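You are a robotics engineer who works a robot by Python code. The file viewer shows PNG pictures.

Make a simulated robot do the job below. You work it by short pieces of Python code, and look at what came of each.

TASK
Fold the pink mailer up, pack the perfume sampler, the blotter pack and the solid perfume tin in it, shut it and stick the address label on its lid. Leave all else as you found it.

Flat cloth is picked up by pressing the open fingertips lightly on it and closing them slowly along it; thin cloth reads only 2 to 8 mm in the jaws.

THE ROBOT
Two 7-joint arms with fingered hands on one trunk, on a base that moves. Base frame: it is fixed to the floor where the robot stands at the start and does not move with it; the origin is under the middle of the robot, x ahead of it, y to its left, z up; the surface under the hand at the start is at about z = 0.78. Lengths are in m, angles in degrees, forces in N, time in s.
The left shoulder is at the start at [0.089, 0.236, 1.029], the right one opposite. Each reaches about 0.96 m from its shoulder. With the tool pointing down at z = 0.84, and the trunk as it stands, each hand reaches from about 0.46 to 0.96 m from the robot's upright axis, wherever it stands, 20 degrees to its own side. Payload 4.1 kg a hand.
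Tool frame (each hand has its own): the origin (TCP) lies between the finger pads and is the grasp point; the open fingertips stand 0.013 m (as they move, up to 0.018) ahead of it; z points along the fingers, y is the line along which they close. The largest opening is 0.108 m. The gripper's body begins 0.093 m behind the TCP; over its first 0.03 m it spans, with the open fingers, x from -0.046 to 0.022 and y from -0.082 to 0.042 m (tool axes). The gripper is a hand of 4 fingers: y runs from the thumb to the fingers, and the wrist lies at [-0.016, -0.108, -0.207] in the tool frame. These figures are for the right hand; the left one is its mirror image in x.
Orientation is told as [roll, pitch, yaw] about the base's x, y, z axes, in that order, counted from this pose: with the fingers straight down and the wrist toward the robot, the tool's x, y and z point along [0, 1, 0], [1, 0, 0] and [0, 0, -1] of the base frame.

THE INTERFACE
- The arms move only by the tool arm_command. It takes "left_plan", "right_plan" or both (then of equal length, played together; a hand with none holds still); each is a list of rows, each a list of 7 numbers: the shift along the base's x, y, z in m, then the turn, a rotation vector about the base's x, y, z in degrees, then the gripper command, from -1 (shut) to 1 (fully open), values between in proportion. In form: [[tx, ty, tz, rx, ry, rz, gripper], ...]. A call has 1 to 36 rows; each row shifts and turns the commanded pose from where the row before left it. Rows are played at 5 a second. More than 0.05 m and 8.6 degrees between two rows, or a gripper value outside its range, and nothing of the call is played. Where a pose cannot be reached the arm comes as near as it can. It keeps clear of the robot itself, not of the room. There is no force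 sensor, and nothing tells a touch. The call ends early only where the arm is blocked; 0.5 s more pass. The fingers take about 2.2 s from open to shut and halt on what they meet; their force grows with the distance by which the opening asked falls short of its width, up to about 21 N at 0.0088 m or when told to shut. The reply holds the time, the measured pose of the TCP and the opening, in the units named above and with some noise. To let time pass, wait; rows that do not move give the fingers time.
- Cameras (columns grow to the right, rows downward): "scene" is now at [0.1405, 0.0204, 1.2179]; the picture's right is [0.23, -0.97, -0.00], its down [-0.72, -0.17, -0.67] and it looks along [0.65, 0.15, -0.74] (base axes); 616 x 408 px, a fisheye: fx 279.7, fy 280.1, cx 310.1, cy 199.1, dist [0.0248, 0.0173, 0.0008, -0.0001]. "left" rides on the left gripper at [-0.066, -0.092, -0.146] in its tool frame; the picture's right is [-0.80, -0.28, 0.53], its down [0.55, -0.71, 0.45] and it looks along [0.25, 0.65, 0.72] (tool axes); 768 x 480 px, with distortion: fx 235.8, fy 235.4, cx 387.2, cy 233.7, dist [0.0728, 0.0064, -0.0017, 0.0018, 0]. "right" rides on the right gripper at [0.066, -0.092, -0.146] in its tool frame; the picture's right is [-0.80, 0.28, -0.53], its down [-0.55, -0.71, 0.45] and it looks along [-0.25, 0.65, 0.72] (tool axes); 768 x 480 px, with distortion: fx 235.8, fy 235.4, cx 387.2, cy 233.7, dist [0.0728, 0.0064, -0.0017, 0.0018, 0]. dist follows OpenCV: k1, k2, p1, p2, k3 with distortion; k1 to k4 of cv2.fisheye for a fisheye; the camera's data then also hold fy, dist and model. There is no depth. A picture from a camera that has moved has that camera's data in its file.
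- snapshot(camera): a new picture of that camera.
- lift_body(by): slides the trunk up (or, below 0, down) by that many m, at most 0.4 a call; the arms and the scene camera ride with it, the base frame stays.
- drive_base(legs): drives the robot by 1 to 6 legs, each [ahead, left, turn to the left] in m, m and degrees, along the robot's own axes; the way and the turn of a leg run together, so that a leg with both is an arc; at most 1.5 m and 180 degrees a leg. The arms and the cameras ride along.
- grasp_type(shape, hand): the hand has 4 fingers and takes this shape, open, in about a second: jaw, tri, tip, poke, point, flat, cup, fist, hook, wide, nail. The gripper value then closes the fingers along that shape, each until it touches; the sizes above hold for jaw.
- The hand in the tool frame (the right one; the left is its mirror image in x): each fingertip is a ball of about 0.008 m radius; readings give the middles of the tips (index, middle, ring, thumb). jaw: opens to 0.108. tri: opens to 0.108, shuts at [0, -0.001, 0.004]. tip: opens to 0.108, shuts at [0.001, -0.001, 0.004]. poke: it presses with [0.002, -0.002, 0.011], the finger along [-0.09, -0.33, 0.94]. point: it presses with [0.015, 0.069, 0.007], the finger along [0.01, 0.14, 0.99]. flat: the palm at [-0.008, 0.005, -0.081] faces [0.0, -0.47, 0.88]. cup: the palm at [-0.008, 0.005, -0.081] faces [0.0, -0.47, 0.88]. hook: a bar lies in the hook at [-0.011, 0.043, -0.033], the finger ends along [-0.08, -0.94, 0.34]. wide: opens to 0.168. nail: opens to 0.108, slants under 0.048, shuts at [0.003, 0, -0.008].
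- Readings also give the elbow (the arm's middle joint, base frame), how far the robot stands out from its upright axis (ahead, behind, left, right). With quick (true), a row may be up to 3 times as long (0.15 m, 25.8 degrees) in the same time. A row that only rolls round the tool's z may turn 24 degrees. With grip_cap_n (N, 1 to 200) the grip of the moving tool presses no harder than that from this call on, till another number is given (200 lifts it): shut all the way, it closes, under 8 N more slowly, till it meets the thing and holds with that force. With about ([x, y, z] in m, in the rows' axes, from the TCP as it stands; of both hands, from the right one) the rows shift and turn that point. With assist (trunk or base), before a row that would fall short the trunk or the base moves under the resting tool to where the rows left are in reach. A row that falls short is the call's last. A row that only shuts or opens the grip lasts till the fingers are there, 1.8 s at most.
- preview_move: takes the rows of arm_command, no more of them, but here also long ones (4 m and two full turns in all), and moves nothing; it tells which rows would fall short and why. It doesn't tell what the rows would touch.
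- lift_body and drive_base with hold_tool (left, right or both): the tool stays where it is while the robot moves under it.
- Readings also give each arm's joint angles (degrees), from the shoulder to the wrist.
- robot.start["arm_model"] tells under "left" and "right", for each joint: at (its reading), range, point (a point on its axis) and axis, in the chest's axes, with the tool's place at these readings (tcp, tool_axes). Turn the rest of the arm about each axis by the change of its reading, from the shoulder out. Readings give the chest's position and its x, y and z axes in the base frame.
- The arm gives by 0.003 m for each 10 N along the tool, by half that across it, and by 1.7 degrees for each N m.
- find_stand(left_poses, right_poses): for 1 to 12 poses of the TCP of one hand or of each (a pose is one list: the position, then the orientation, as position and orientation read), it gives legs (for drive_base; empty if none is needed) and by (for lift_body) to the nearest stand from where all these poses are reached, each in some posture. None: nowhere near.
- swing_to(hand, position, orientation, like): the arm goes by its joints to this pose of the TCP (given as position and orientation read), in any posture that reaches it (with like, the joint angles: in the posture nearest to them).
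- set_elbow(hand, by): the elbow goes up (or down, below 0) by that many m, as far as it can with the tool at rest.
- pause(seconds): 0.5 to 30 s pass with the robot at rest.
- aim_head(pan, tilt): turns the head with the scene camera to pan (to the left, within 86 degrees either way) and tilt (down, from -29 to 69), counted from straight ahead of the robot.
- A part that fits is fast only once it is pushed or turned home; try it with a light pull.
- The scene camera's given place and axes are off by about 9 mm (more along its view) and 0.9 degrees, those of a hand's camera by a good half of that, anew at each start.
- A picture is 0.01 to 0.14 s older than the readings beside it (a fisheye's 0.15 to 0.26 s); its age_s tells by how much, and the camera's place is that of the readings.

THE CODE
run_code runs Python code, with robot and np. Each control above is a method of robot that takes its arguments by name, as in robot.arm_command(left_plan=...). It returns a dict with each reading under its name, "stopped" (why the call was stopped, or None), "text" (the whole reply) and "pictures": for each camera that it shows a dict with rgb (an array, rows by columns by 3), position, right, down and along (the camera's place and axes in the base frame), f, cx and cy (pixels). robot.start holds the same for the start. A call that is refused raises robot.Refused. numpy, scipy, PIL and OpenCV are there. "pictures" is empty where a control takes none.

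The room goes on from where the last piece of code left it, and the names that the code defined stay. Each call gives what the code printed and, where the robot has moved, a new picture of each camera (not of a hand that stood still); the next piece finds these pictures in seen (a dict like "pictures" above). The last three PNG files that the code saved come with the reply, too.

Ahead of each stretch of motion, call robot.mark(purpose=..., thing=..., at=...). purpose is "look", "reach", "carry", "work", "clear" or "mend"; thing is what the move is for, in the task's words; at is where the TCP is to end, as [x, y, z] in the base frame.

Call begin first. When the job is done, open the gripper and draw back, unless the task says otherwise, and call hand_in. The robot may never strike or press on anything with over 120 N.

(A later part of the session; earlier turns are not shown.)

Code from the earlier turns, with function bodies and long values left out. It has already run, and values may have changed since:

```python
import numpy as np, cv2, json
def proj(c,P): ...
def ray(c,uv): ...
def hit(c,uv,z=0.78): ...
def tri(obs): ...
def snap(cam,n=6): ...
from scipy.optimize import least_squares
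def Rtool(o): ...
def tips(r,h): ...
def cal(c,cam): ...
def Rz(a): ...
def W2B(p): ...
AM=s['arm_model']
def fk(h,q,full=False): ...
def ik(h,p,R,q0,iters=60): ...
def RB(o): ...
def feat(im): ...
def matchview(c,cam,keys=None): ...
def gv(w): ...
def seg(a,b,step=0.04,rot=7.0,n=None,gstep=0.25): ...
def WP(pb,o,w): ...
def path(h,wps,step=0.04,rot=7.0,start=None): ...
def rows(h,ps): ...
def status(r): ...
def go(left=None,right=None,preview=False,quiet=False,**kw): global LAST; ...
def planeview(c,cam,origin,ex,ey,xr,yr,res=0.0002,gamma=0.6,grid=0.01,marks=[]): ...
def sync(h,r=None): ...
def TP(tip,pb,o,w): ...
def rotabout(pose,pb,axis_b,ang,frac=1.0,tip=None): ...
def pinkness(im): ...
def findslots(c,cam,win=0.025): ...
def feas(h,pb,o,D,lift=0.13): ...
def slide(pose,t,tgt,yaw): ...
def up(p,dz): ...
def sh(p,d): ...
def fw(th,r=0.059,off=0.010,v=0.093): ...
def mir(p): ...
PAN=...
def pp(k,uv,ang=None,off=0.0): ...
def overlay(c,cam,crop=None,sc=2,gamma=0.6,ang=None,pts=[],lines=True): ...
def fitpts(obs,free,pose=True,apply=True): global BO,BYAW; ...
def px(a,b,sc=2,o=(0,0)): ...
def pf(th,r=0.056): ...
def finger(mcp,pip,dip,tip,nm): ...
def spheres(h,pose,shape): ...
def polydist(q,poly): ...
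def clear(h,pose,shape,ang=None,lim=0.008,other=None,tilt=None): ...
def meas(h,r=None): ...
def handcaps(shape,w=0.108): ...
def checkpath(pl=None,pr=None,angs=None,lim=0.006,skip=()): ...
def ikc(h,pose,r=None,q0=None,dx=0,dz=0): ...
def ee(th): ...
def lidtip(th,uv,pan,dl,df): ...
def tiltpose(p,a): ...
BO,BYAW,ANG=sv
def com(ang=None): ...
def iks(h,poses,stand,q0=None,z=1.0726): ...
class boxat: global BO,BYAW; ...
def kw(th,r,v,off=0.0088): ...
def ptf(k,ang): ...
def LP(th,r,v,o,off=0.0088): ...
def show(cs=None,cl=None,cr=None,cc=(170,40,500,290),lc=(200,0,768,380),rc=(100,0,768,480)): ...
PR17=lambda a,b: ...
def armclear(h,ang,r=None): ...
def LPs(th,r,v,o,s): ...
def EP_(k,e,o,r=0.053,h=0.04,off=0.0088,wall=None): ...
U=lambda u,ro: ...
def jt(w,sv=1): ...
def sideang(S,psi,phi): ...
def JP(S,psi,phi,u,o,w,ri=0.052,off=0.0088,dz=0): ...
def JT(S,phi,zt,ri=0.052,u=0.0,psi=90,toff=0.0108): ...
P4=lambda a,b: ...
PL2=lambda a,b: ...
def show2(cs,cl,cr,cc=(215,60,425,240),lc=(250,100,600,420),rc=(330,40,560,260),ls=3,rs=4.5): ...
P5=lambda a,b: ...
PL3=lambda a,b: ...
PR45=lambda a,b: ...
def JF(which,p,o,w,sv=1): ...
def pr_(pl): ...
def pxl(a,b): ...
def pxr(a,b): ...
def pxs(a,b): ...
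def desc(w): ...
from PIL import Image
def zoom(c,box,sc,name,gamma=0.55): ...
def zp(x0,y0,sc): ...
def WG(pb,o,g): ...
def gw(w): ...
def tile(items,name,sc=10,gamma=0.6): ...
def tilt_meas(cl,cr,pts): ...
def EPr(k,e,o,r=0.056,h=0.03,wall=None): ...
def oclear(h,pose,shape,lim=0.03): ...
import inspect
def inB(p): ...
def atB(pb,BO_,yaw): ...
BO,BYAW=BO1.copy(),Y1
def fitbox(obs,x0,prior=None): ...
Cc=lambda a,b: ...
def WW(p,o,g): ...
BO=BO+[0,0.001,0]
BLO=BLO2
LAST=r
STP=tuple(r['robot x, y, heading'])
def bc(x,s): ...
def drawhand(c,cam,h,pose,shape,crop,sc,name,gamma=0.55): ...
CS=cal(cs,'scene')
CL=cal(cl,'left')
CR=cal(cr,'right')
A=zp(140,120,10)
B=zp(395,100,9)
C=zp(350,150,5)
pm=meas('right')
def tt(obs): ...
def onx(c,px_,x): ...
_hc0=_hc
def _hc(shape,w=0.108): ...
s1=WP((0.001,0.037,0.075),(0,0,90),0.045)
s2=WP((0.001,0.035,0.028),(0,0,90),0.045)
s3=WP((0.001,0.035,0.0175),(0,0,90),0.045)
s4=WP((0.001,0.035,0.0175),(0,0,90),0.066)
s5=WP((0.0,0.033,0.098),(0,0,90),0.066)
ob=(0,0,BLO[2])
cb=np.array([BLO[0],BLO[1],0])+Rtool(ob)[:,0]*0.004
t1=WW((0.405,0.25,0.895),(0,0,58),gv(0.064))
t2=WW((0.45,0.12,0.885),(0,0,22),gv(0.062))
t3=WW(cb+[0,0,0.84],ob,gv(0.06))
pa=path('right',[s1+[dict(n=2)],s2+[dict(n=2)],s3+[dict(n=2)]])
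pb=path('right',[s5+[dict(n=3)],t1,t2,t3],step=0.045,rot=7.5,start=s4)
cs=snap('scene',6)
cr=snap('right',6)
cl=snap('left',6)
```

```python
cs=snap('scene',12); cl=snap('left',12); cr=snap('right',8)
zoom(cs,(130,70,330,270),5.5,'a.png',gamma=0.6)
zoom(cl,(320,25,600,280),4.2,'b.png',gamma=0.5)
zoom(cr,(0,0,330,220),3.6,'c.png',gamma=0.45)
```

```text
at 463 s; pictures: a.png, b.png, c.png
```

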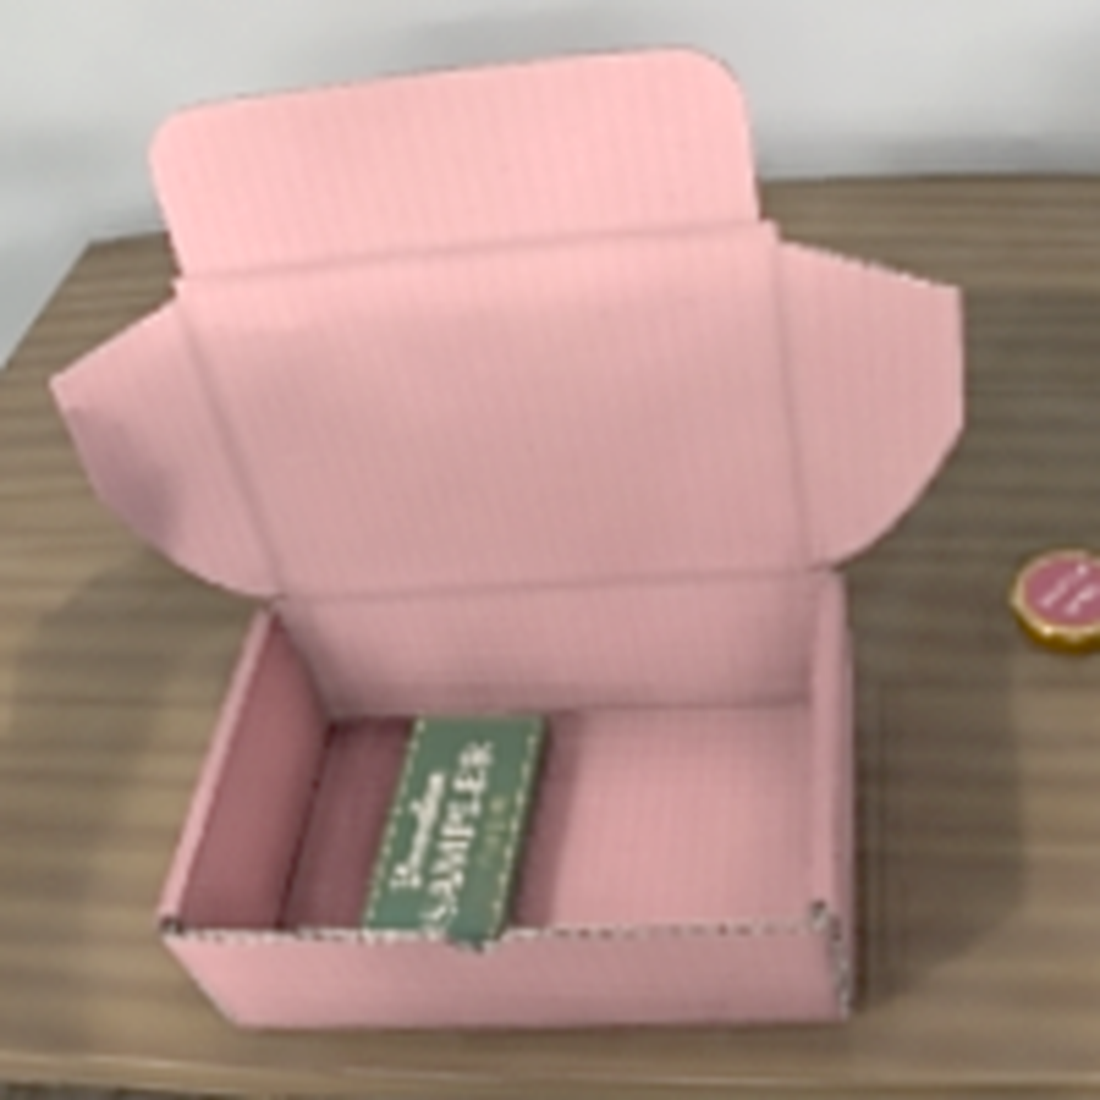

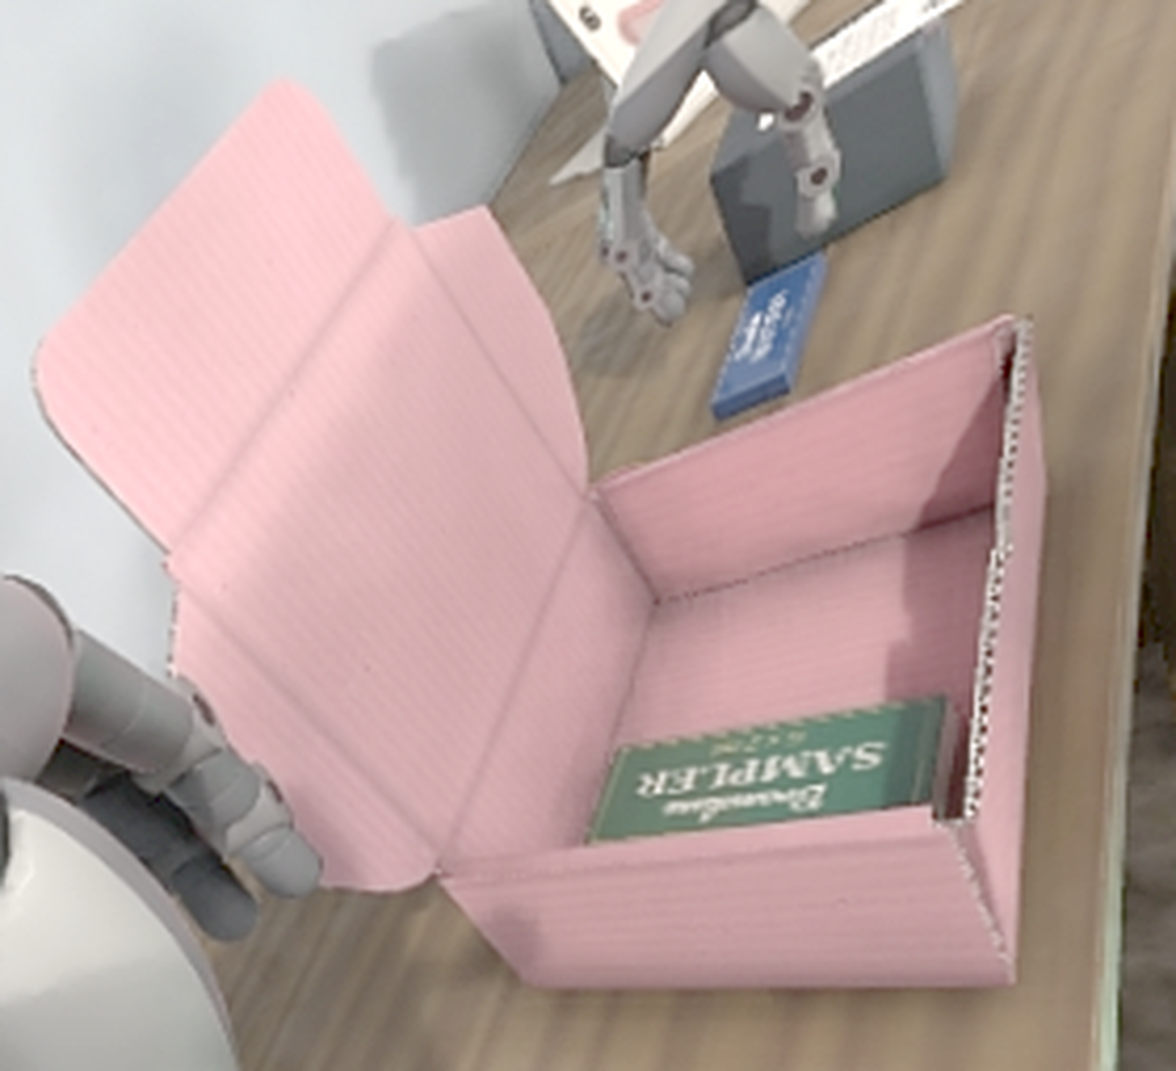

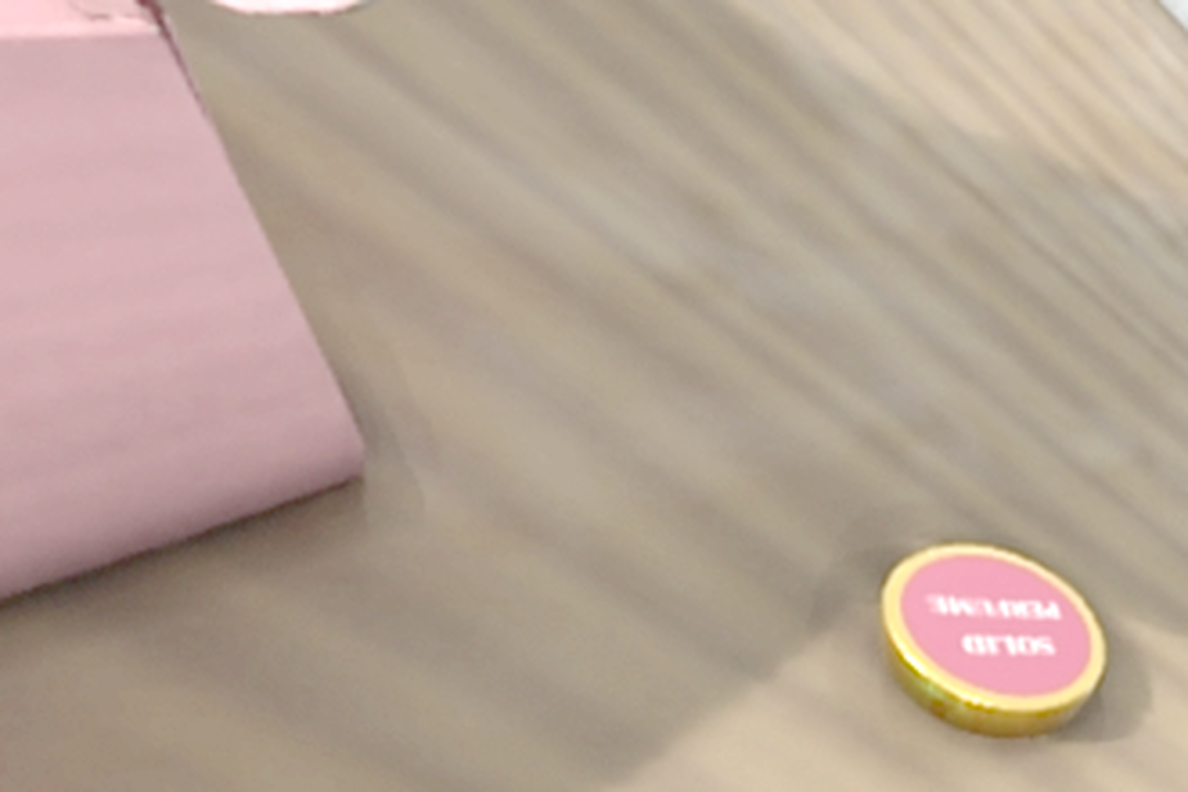

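```python
A=zp(130,70,5.5); B=zp(320,25,4.2); C=zp(0,0,3.6)
obs=[(cs,'scene','F',(-0.0765,0.118),A(236,1026)),(cs,'scene','F',(-0.0765,-0.118),A(848,1020)),(cs,'scene','F',(-0.1475,0.118),A(164,935)),(cs,'scene','F',(-0.1475,-0.118),A(832,922)),
(cs,'scene','lid',(0.2965,0.11),A(174,281)),(cs,'scene','lid',(0.2965,-0.11),A(773,223)),(cs,'scene','fR',(0.267,-0.1715),A(961,290)),(cs,'scene','fL',(0.267,0.1715),A(51,381)),(cs,'scene','K',(0.1475,0.11),A(283,598)),(cs,'scene','K',(0.1475,-0.11),A(812,566)),
(cl,'left','F',(-0.1475,-0.118),B(1026,319)),(cl,'left','F',(-0.1475,0.118),B(968,820)),(cl,'left','oL',(-0.078,0.1195),B(1013,982)),(cl,'left','oL',(0.078,0.1195),B(530,986)),(cl,'left','lid',(0.2965,0.11),B(166,556)),(cl,'left','fR',(0.267,-0.1715),B(487,206)),(cl,'left','K',(0.1475,0.11),B(441,868)),
(cr,'right','oR',(0.078,-0.1195),C(360,472))]
BOp,BYp=BO.copy(),BYAW
fitpts(obs,['F','K','lid','fL','fR']); print(BO,BYAW)
CS=cal(cs,'scene'); CL=cal(cl,'left'); CR=cal(cr,'right')
for nm,a,b in [('far right',A(545,716),B(618,745))]: print(nm,W2B(tri([(CS,a),(CL,b)])[0]))
print(W2B(hit(CS,np.array([A(545,716),A(417,717),A(509,925)]),0.7982)),W2B(hit(CL,np.array([B(618,745),B(924,700)]),0.7982)))
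P=hit(CR,np.array([C(882,600),C(1106,655),C(960,542),C(1030,708),C(1060,575),C(915,665)]),0.795)
o_=least_squares(lambda x:np.hypot(P[:,0]-x[0],P[:,1]-x[1])-x[2],[0.54,0.18,0.025]); print(o_.x.round(4))
Z=zp(250,130,3.5); print(hit(CR,np.array([Z(226,399),Z(137,540)]),0.7914),bc(BLO,(1,1,1)),bc(BLO,(-1,1,1)))
for nm,a,b in [('tuck top L',A(185,108),B(45,340)),('tuck top R',A(680,46),B(275,80))]: print(nm,W2B(tri([(CS,a),(CL,b)])[0]))
print(pp('T',[(0.363,0.086),(0.363,-0.086)]))
```

```text
shift mm [ 6.6 -5.5] turn 2.6 {'F': np.float64(85.5), 'K': np.float64(85.2), 'lid': np.float64(0.4), 'fL': np.float64(6.1), 'fR': np.float64(0.1)} res [ 1.8 -0.3 -0.3 -0.6  0.5  0.7 -0.7  0.6  0.3  1.1  1.1  1.2  0.7  1.3  0.6  0.3  1.5  0.3  0.5  0.7 -0.7 -0.8 -0.2 -0.7 -0.3 -0.7 -0.3 -0.6  0.1  1.9 -0.4
  0.5 -0.5 -2.  -1.  -1.6]
[0.4213 0.3939 0.78  ] 2.021980632643607
far right [0.0575 0.0071 0.0201]
[[ 0.0591  0.0077  0.0182]
 [ 0.0617  0.0651  0.0182]
 [-0.0435  0.0085  0.0182]] [[ 0.059   0.0048  0.0182]
 [-0.0536  0.0128  0.0182]]
[0.5506 0.1809 0.0258]
[[0.5098 0.1179 0.7914]
 [0.4676 0.1159 0.7914]] [0.5086 0.1195 0.7914] [0.469  0.1183 0.7914]
tuck top L [0.1004 0.0859 0.2848]
tuck top R [ 0.1001 -0.0845  0.2853]
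[[ 0.0987  0.086   0.2866]
 [ 0.0987 -0.086   0.2866]]
at 463 s; pictures: none, as the robot has not moved
```

```python
BLO[1]-=0.0015; TIN=np.array([0.550,0.181])
ob=(-5,0,BLO[2]); cb=np.array([BLO[0],BLO[1],0])+Rz(BLO[2])@[0,0.004,0]
g2=WW(cb+[0,0,0.808],ob,gv(0.06)); g3=WW(cb+[0,0,0.7928],ob,gv(0.058)); g4=[g3[0],g3[1],gv(0.028)]
pr=path('right',[g2+[dict(n=2)],g3+[dict(n=2)]])+[g4]
robot.mark(purpose='reach',thing='blotter pack',at=g3[0].tolist())
r=go(None,pr,quiet=True,grip_cap_n=12); print(r['right_position'],r['right_orientation'],r['stopped'],r['right_grip_width'],tips(r,'right').round(4),r['right_joint angles'])
cr=snap('right',6)
Image.fromarray(overlay(cr,'right',crop=(250,130,560,420),sc=3.5,lines=False,pts=[W2B(bc(BLO,s)) for s in [(1,1,1),(-1,1,1),(-1,-1,1),(1,-1,1),(-1,1,0)]])).save('c.png')
```

```text
[0.4931, 0.0561, 0.7935] [-5.0, -0.4, 1.9] None 0.0348 [[0.5182 0.0647 0.7889]
 [0.5175 0.0472 0.7895]
 [0.5168 0.0287 0.7965]
 [0.4672 0.0532 0.791 ]] [102.9, 56.2, -127.7, 135.9, 29.8, -62.7, 120.2]
at 466 s; pictures: scene, right, c.png
```

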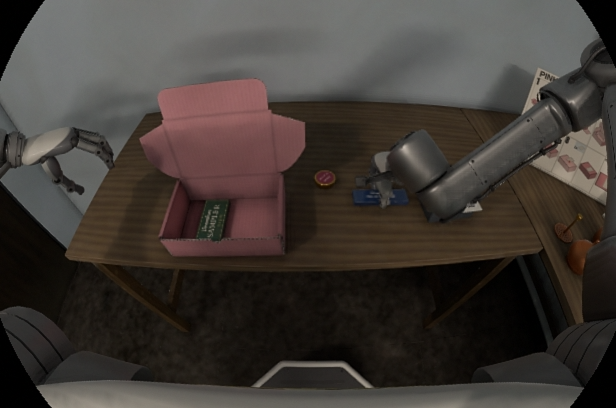

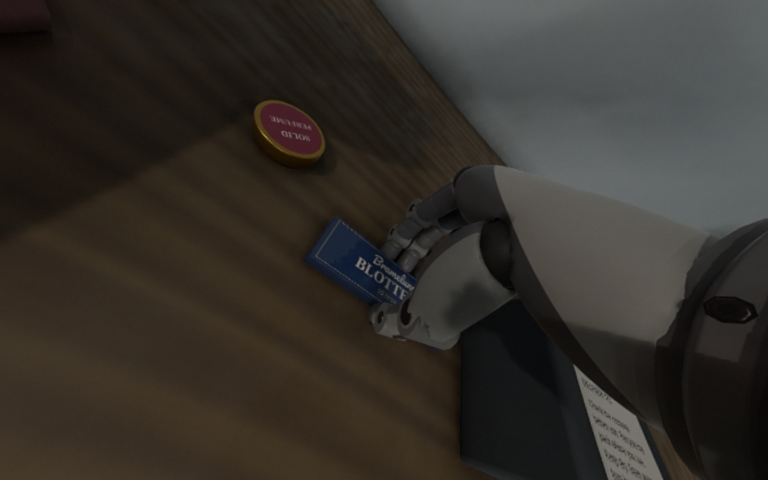

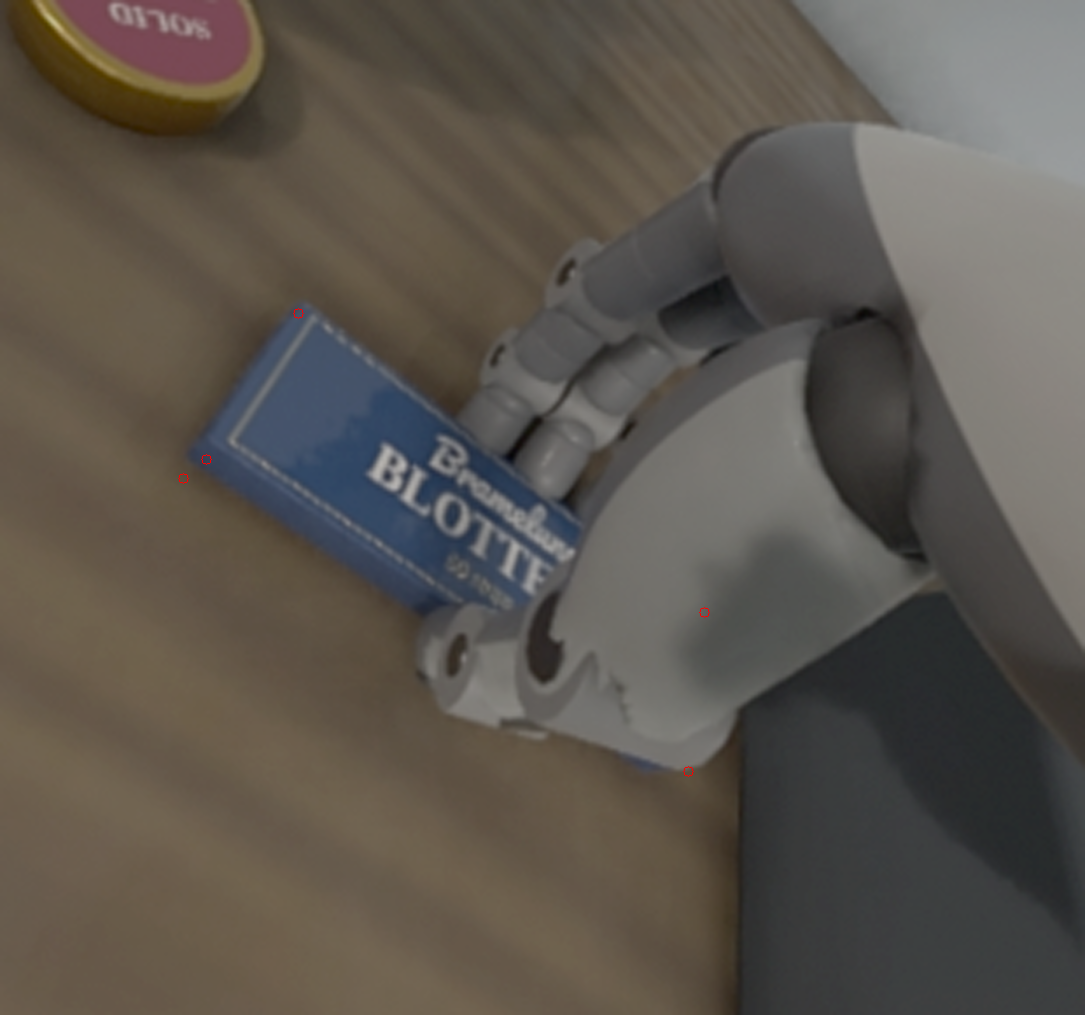

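```python
G=gv(0.028)
c1=WW(cb+[0,0,0.83],ob,G); c2=WW((0.44,0.125,0.89),(-5,0,30),G); c3=WW((0.405,0.25,0.897),(-5,0,66),G)
hov=WP((-0.001,0.036,0.098),(-5,0,89),0.028)
pr=path('right',[c1+[dict(n=2)],c2,c3,hov],step=0.045,rot=7.5)
checkpath(None,pr,lim=0.02); print([oclear('right',p,'jaw') for p in pr])
robot.mark(purpose='carry',thing='blotter pack',at=hov[0].tolist())
r=go(None,pr)
cs=snap('scene',6); cr=snap('right',6); cl=snap('left',6)
show(cs,cl,cr,cc=(120,70,350,290),lc=(320,25,600,280),rc=(200,100,560,480))
zoom(cl,(400,120,590,270),6,'b.png',gamma=0.5)
```

```text
0 L {} R {'TABLE:i3': 19}
[{'blot:i3': 7}, {'blot:i3': 25}, {}, {}, {}, {}, {}, {}, {}, {}, {}, {}, {}, {}, {}, {}]
left B [-0.0049  0.2517  0.1819] o [ -0.2 -14.7 -52. ] err mm [ 0.7 -0.8 -0.4] deg 0.0 w 0.0689 
    idx [0.0147 0.2134 0.1888] th [-0.0264  0.2868  0.1685] tool [-0.0081, 0.0427, 0.0041] [0.0047, -0.0429, 0.0026] q [ 128  124 -138  110  -40   48  115]
right B [-0.0009  0.0341  0.0972] o [-4.8  0.1 89. ] err mm [ 0.1 -1.9 -0.8] deg 0.2 w 0.0343 
    idx [-0.0093  0.0594  0.0922] th [0.0006 0.008  0.0949] tool [0.0092, 0.0252, 0.0042] [-0.0018, -0.026, 0.0025] q [ 126   19 -122  109   39    1   75]
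at 469 s; pictures: scene, right, a.png, c.png, b.png
```

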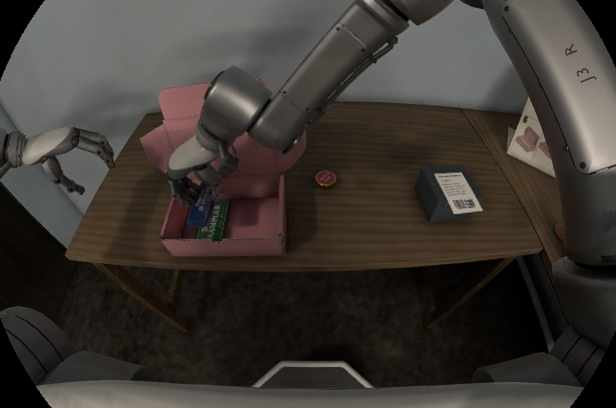

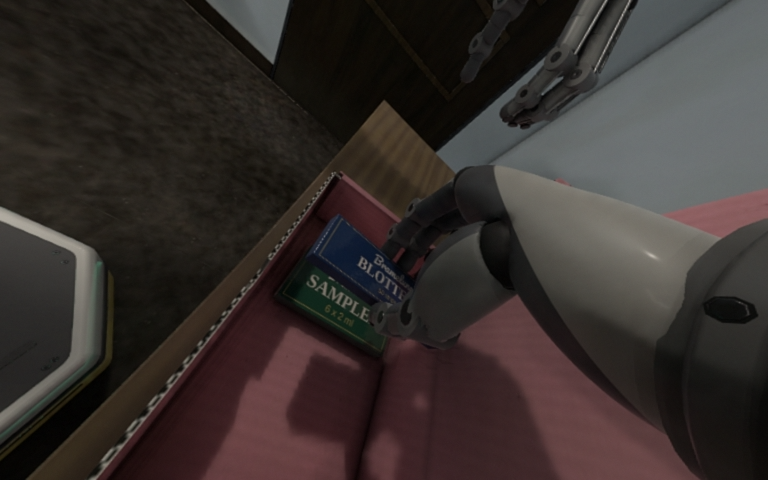

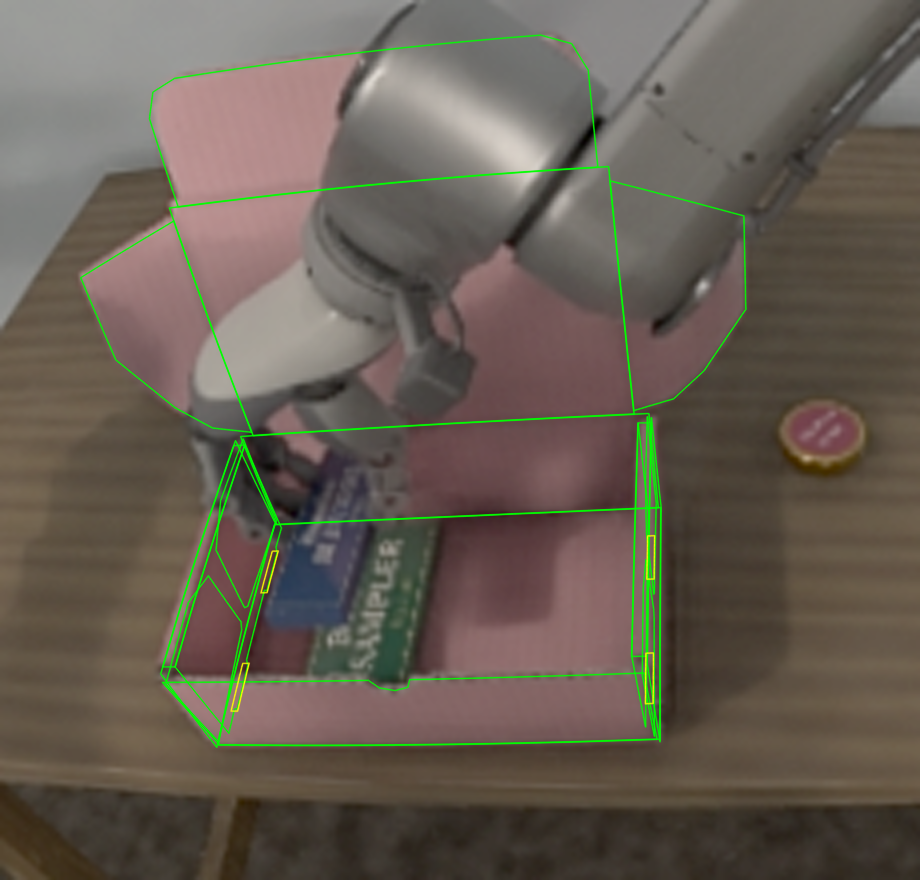

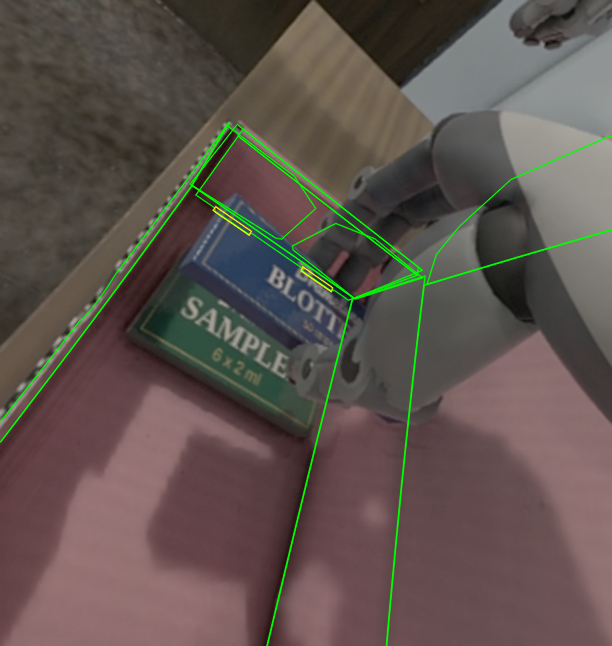

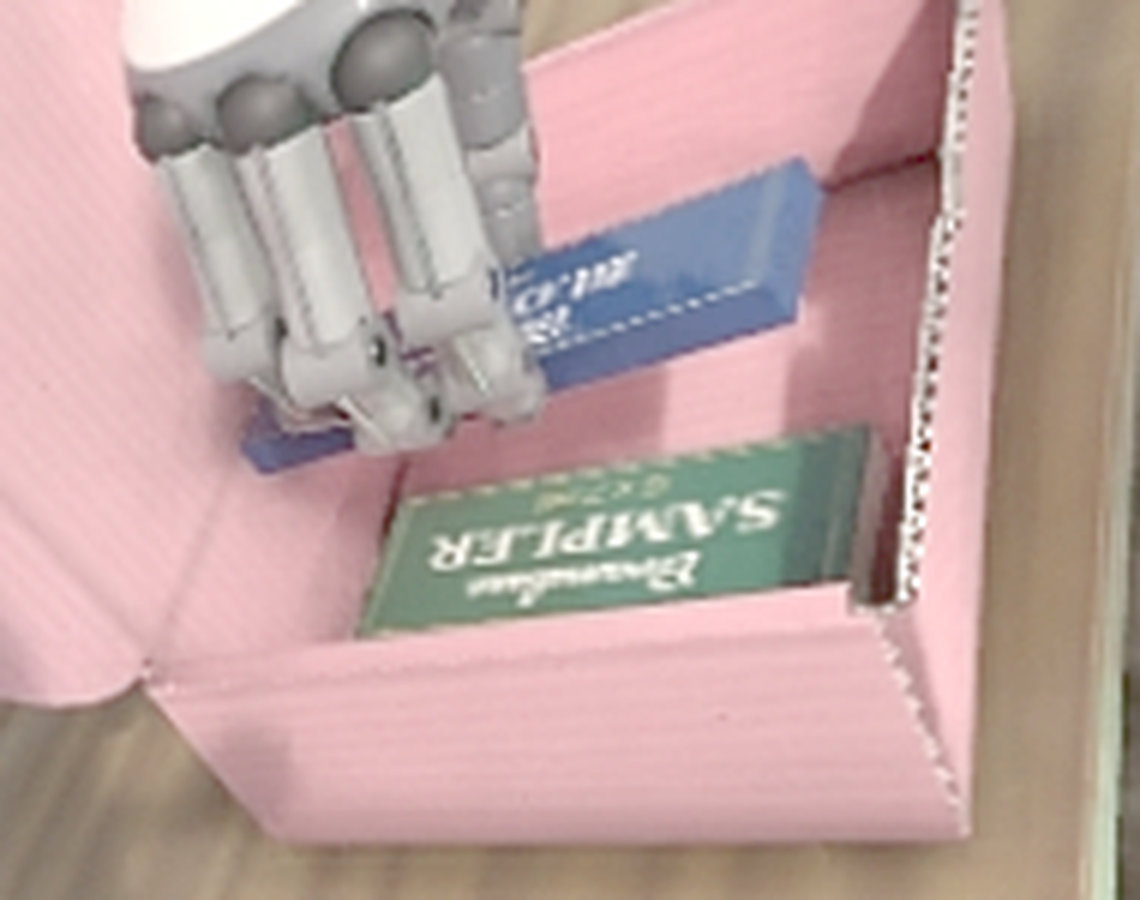

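```python
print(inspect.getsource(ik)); 
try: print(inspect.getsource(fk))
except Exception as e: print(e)
print({k:np.round(v,3).tolist() if not isinstance(v,dict) else v for k,v in AM['right'].items()})
CL=cal(cl,'left'); CR=cal(cr,'right'); CS=cal(cs,'scene'); B=zp(400,120,6); C=zp(200,100,1.7)
for nm,a,b in [('front left top',B(768,288),C(238,195)),('front right top',B(800,156),C(187,266))]: print(nm,W2B(tri([(CL,a),(CR,b)])[0]),tri([(CL,a),(CR,b)])[1])
print(W2B(hit(CL,np.array([B(262,473),B(797,320)]),0.78+0.084)))
```

```text
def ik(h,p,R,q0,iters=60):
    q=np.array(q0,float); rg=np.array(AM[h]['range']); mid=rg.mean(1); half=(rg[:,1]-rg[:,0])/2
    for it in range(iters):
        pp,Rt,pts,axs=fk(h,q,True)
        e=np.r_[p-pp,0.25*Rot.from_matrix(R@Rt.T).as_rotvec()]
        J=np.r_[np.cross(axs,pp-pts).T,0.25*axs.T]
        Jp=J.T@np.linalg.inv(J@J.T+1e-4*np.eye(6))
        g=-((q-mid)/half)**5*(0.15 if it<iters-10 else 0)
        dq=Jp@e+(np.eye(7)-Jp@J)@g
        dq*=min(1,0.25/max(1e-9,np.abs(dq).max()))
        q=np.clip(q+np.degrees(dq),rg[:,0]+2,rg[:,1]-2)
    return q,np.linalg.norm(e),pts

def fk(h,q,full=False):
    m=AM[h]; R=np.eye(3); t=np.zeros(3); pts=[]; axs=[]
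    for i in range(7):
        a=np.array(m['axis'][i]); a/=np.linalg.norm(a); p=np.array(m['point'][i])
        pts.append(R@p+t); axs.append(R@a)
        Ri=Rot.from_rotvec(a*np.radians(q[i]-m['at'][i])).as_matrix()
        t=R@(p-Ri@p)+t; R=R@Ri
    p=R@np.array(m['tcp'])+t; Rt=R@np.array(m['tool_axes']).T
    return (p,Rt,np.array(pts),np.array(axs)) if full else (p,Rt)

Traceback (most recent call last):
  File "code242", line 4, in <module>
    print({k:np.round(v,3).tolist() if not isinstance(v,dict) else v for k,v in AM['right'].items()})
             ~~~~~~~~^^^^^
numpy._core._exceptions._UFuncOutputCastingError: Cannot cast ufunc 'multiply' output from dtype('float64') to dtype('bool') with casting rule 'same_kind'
at 469 s; pictures: none, as the robot has not moved
```

```python
CL=cal(cl,'left'); CR=cal(cr,'right'); CS=cal(cs,'scene'); B=zp(400,120,6); C=zp(200,100,1.7)
for nm,a,b in [('front left top',B(768,288),C(238,195)),('front right top',B(800,156),C(187,266))]: print(nm,W2B(tri([(CL,a),(CR,b)])[0]),tri([(CL,a),(CR,b)])[1])
print(W2B(hit(CL,np.array([B(262,473),B(797,320)]),0.78+0.084)))
def armw(h,q=None,r=None):
    r=r or LAST; q=r[h+'_joint angles'] if q is None else q
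    p,Rt,pts,axs=fk(h,q,True); A=np.array(r['chest axes']).T; c=np.array(r['chest position'])
    return c+pts@A.T,axs@A.T
P,Ax=armw('right'); print(P.round(3),Ax.round(2), LAST['right_elbow'])
wr=np.array(LAST['right_position'])+Rtool(LAST['right_orientation'])@[-0.016,-0.108,-0.207]; print(wr)
im=overlay(cs,'scene',crop=(150,0,450,200),sc=4,lines=False)
for s in np.arange(-0.14,0.141,0.02):
    a=(proj(CS,wr+Ax[5]*s)[0]-[150,0]+.5)*4; cv2.circle(im,tuple(a.astype(int)),3,(255,0,0),-1); cv2.putText(im,'%d'%round(s*100),tuple(a.astype(int)),0,0.5,(255,255,0),1)
for s in np.linspace(0,1,8):
    a=(proj(CS,wr+(P[3]-wr)*s)[0]-[150,0]+.5)*4; cv2.circle(im,tuple(a.astype(int)),3,(0,255,255),-1)
Image.fromarray(im).save('a.png')
```

```text
front left top [-0.0625  0.0554  0.1001] [0.0007880974020668898, 0.0007880974020667554]
front right top [-0.0645  0.0142  0.1002] [9.156567314117173e-05, 9.156567314116502e-05]
[[ 0.0576  0.0581  0.084 ]
 [-0.0637  0.0474  0.084 ]]
[[ 0.013  0.057  1.069]
 [ 0.029 -0.007  1.103]
 [ 0.123  0.007  1.168]
 [ 0.351  0.062  1.3  ]
 [ 0.387  0.135  1.227]
 [ 0.417  0.32   1.087]
 [ 0.42   0.354  1.043]] [[-0.02 -0.95  0.3 ]
 [ 0.58 -0.25 -0.77]
 [ 0.81  0.12  0.57]
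 [-0.46  0.73  0.51]
 [ 0.07  0.6  -0.8 ]
 [ 0.2   0.77  0.6 ]
 [ 0.06  0.6  -0.8 ]] [0.3514, 0.0584, 1.3019]
[0.4197 0.3203 1.085 ]
at 469 s; pictures: a.png
```

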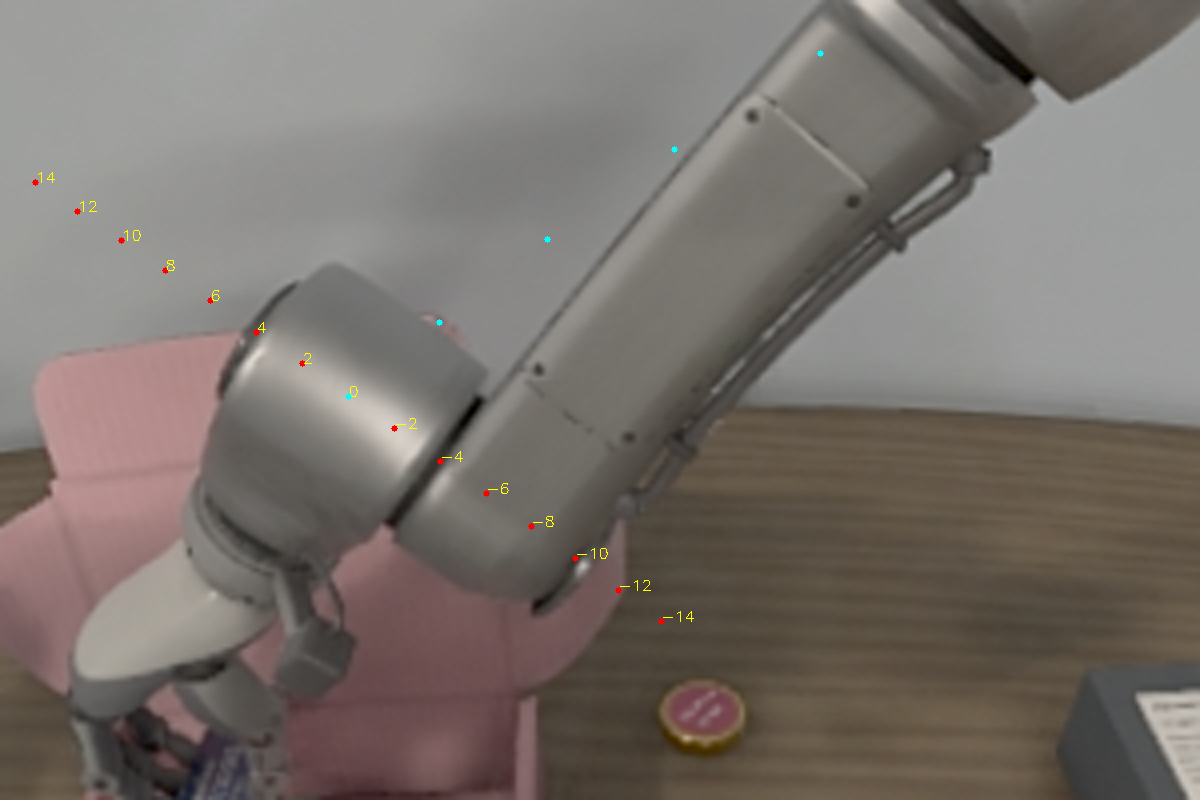

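```python
def forearm(h,q,stand=None,r=None):
    r=r or LAST
    p,Rt,pts,axs=fk(h,q,True)
    if stand is None: A=np.array(r['chest axes']).T; c=np.array(r['chest position'])
    else: A=Rz(stand[2]); c=np.array([stand[0],stand[1],1.0726])+A@[0.004,-0.001,0]
    P=c+pts@A.T; Ax=axs@A.T; wr=P[5]
    return np.vstack([np.linspace(wr-0.068*Ax[5],wr-0.068*Ax[5]-0.2*Ax[4],8),np.linspace(wr,P[3],2)[1:]])
def faclear(h,q,ang=None,stand=None):
    Pb=W2B(forearm(h,q,stand)); out={}
    for k in PAN:
        R,t=ptf(k,ang or ANG); qq=(Pb-t)@R; out[k]=np.hypot(polydist(qq[:,:2],PAN[k][3]),qq[:,2]).min()-0.045
    out['TABLE']=Pb[:,2].min()-0.045
    k=min(out,key=out.get); return k,round(out[k]*1000)
print(faclear('right',LAST['right_joint angles']),faclear('right',[109,16,-117,90,-35,13,141]))
sk=[a+':'+b for a in('base','TABLE') for b in ('i3','m3','r3','t2','m2','i2')]
f=lambda d:{k:v for k,v in d.items() if k not in sk}
for o in [(0,0,0),(0,0,15),(0,0,30),(6,0,0),(6,0,15),(6,0,30),(0,0,45)]:
    print(o,'grasp',f(clear('right',WW((TIN[0],TIN[1],0.7945),o,gv(0.07)),'jaw',None,0.025)),f(clear('right',WW((TIN[0],TIN[1],0.87),o,gv(0.07)),'jaw',None,0.025)))
    p=WP((0.0,-0.046,0.017),o,0.06); Pw,Rr,N=spheres('right',p,'jaw'); Pb=W2B(Pw)
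    d=np.linalg.norm(np.maximum(np.maximum(np.array([-0.062,0.008,0])-Pb,Pb-np.array([0.068,0.066,0.03])),0),axis=1)-Rr
    print('     place',f(clear('right',p,'jaw',None,0.015)),'stack',round(d.min()*1000),iks('right',[p],STP)[0][:3])
```

```text
('T', 77) ('lid', -7)
(0, 0, 0) grasp {'TABLE:r2': 19, 'TABLE:t1': 23} {}
     place {'K:m1': 12, 'K:m2': 14} stack 35 (array([ 96,  17, -99, 122,  49, -87, 129]), np.float64(0.0), 22)
(0, 0, 15) grasp {'TABLE:r2': 19, 'TABLE:t1': 23} {}
     place {'K:r1': 11, 'K:m1': 12, 'K:r2': 13, 'K:m2': 13} stack 24 (array([ 92,  22, -98, 124,  42, -80, 115]), np.float64(0.0), 20)
(0, 0, 30) grasp {'TABLE:r2': 19, 'TABLE:t1': 23} {}
     place {'K:r1': 10, 'K:r2': 11, 'lid:r1': 14} stack 14 (array([ 90,  25, -98, 124,  37, -70, 100]), np.float64(0.0), 19)
(6, 0, 0) grasp {'TABLE:r2': 16, 'TABLE:t1': 23} {}
     place {'K:m1': 12, 'K:m2': 14} stack 36 (array([ 89,  20, -96, 124,  42, -88, 129]), np.float64(0.0), 20)
(6, 0, 15) grasp {'TABLE:r2': 16, 'TABLE:t1': 23} {}
     place {'K:r1': 10, 'K:r2': 11, 'K:m1': 11, 'K:m2': 12} stack 25 (array([ 86,  24, -95, 125,  37, -78, 114]), np.float64(0.0), 19)
(6, 0, 30) grasp {'TABLE:r2': 16, 'TABLE:t1': 23} {}
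     place {'K:r1': 7, 'K:r2': 9, 'K:m1': 13, 'lid:r1': 13, 'K:m2': 14, 'lid:r2': 15} stack 16 (array([ 86,  28, -96, 125,  36, -66,  99]), np.float64(0.0), 19)
(0, 0, 45) grasp {'TABLE:r2': 19, 'TABLE:t1': 23} {}
     place {'K:r1': 12, 'K:r2': 13, 'sR:t0': 14, 'iR:t0': 14} stack 7 (array([ 90,  29, -99, 123,  37, -57,  86]), np.float64(0.0), 20)
at 469 s; pictures: none, as the robot has not moved
```

```python
s1=WP((0.001,0.038,0.065),(-4,0,88.5),0.028); s2=WP((0.001,0.038,0.042),(-3,0,88.5),0.028); s3=WP((0.001,0.038,0.0335),(-3,0,88.5),0.028)
s4=WP((0.001,0.038,0.0335),(-3,0,88.5),0.052); s5=WP((-0.002,0.034,0.100),(-4,0,88),0.056)
ot=(0,0,20); ct=np.array([TIN[0],TIN[1],0])+Rz(20)@[0,0.0015,0]
t1=WW((0.405,0.27,0.90),(-3,0,62),gv(0.064)); t2=WW((0.455,0.165,0.885),(0,0,36),gv(0.072)); t3=WW(ct+[-0.01,-0.004,0.845],ot,gv(0.074))
robot.mark(purpose='carry',thing='blotter pack',at=s3[0].tolist())
r=go(None,path('right',[s1+[dict(n=2)]]),quiet=True); fc=faclear('right',r['right_joint angles']); print(r['right_joint angles'],fc)
pb=path('right',[s5+[dict(n=3)],t1,t2,t3],step=0.045,rot=7.5,start=s4)
checkpath(None,pb,lim=0.015,skip=sk)
if fc[1]>25:
    r=go(None,path('right',[s2+[dict(n=1)],s3+[dict(n=2)]])+[s4]); print(faclear('right',r['right_joint angles']))
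    robot.mark(purpose='reach',thing='solid perfume tin',at=t3[0].tolist())
    r=go(None,pb); print(faclear('right',r['right_joint angles']))
    cs=snap('scene',6); cr=snap('right',6); cl=snap('left',6)
    show(cs,cl,None,cc=(120,70,450,320),lc=(300,0,668,330))
    th=np.radians(np.arange(0,360,45)); Image.fromarray(overlay(cr,'right',crop=(250,130,560,420),sc=3.5,lines=False,pts=[W2B(np.array([TIN[0]+.0258*np.cos(a),TIN[1]+.0258*np.sin(a),0.795])) for a in th])).save('c.png')
```

```text
[120.8, 17.8, -121.5, 107.1, 38.1, -2.0, 73.5] ('lid', 73)
9 L {} R {'fR:r1': 11, 'fR:m1': 11, 'fR:r2': 12, 'fR:m2': 13}
11 L {} R {'fR:i1': 11, 'fR:i2': 14}
left B [-0.0047  0.252   0.181 ] o [ -0.3 -14.7 -52. ] err mm [ 0.9 -0.5 -1.3] deg 0.1 w 0.0689 
    idx [0.0149 0.2137 0.1879] th [-0.0262  0.2871  0.1676] tool [-0.0081, 0.0427, 0.0041] [0.0047, -0.0429, 0.0026] q [ 128  124 -138  110  -40   49  115]
right B [0.0023 0.0368 0.0316] o [-3.3  0.1 88.5] err mm [ 1.3 -1.2 -1.9] deg 0.3 w 0.0521 
    idx [-0.0058  0.0713  0.0268] th [0.0048 0.0018 0.0285] tool [0.0093, 0.0342, 0.0042] [-0.0032, -0.035, 0.0034] q [ 116   16 -121  105   37   -4   72]
('fR', 67)
left B [-0.005   0.2517  0.1811] o [ -0.2 -14.7 -52. ] err mm [ 0.6 -0.8 -1.2] deg 0.0 w 0.0689 
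    idx [0.0146 0.2134 0.188 ] th [-0.0265  0.2868  0.1677] tool [-0.0081, 0.0427, 0.0041] [0.0047, -0.0429, 0.0026] q [ 128  124 -138  110  -40   49  115]
right B [ 0.11   -0.2204  0.0651] o [ 0.   0.1 18.1] err mm [-0.5 -0.9  0.1] deg 0.1 w 0.073 
    idx [ 0.1491 -0.1979  0.0609] th [ 0.0697 -0.2391  0.0618] tool [0.0093, 0.0442, 0.0041] [-0.0052, -0.0441, 0.0034] q [ 112   46 -124  124   39  -42  109]
('fR', 146)
at 476 s; pictures: scene, right, a.png, b.png, c.png
```

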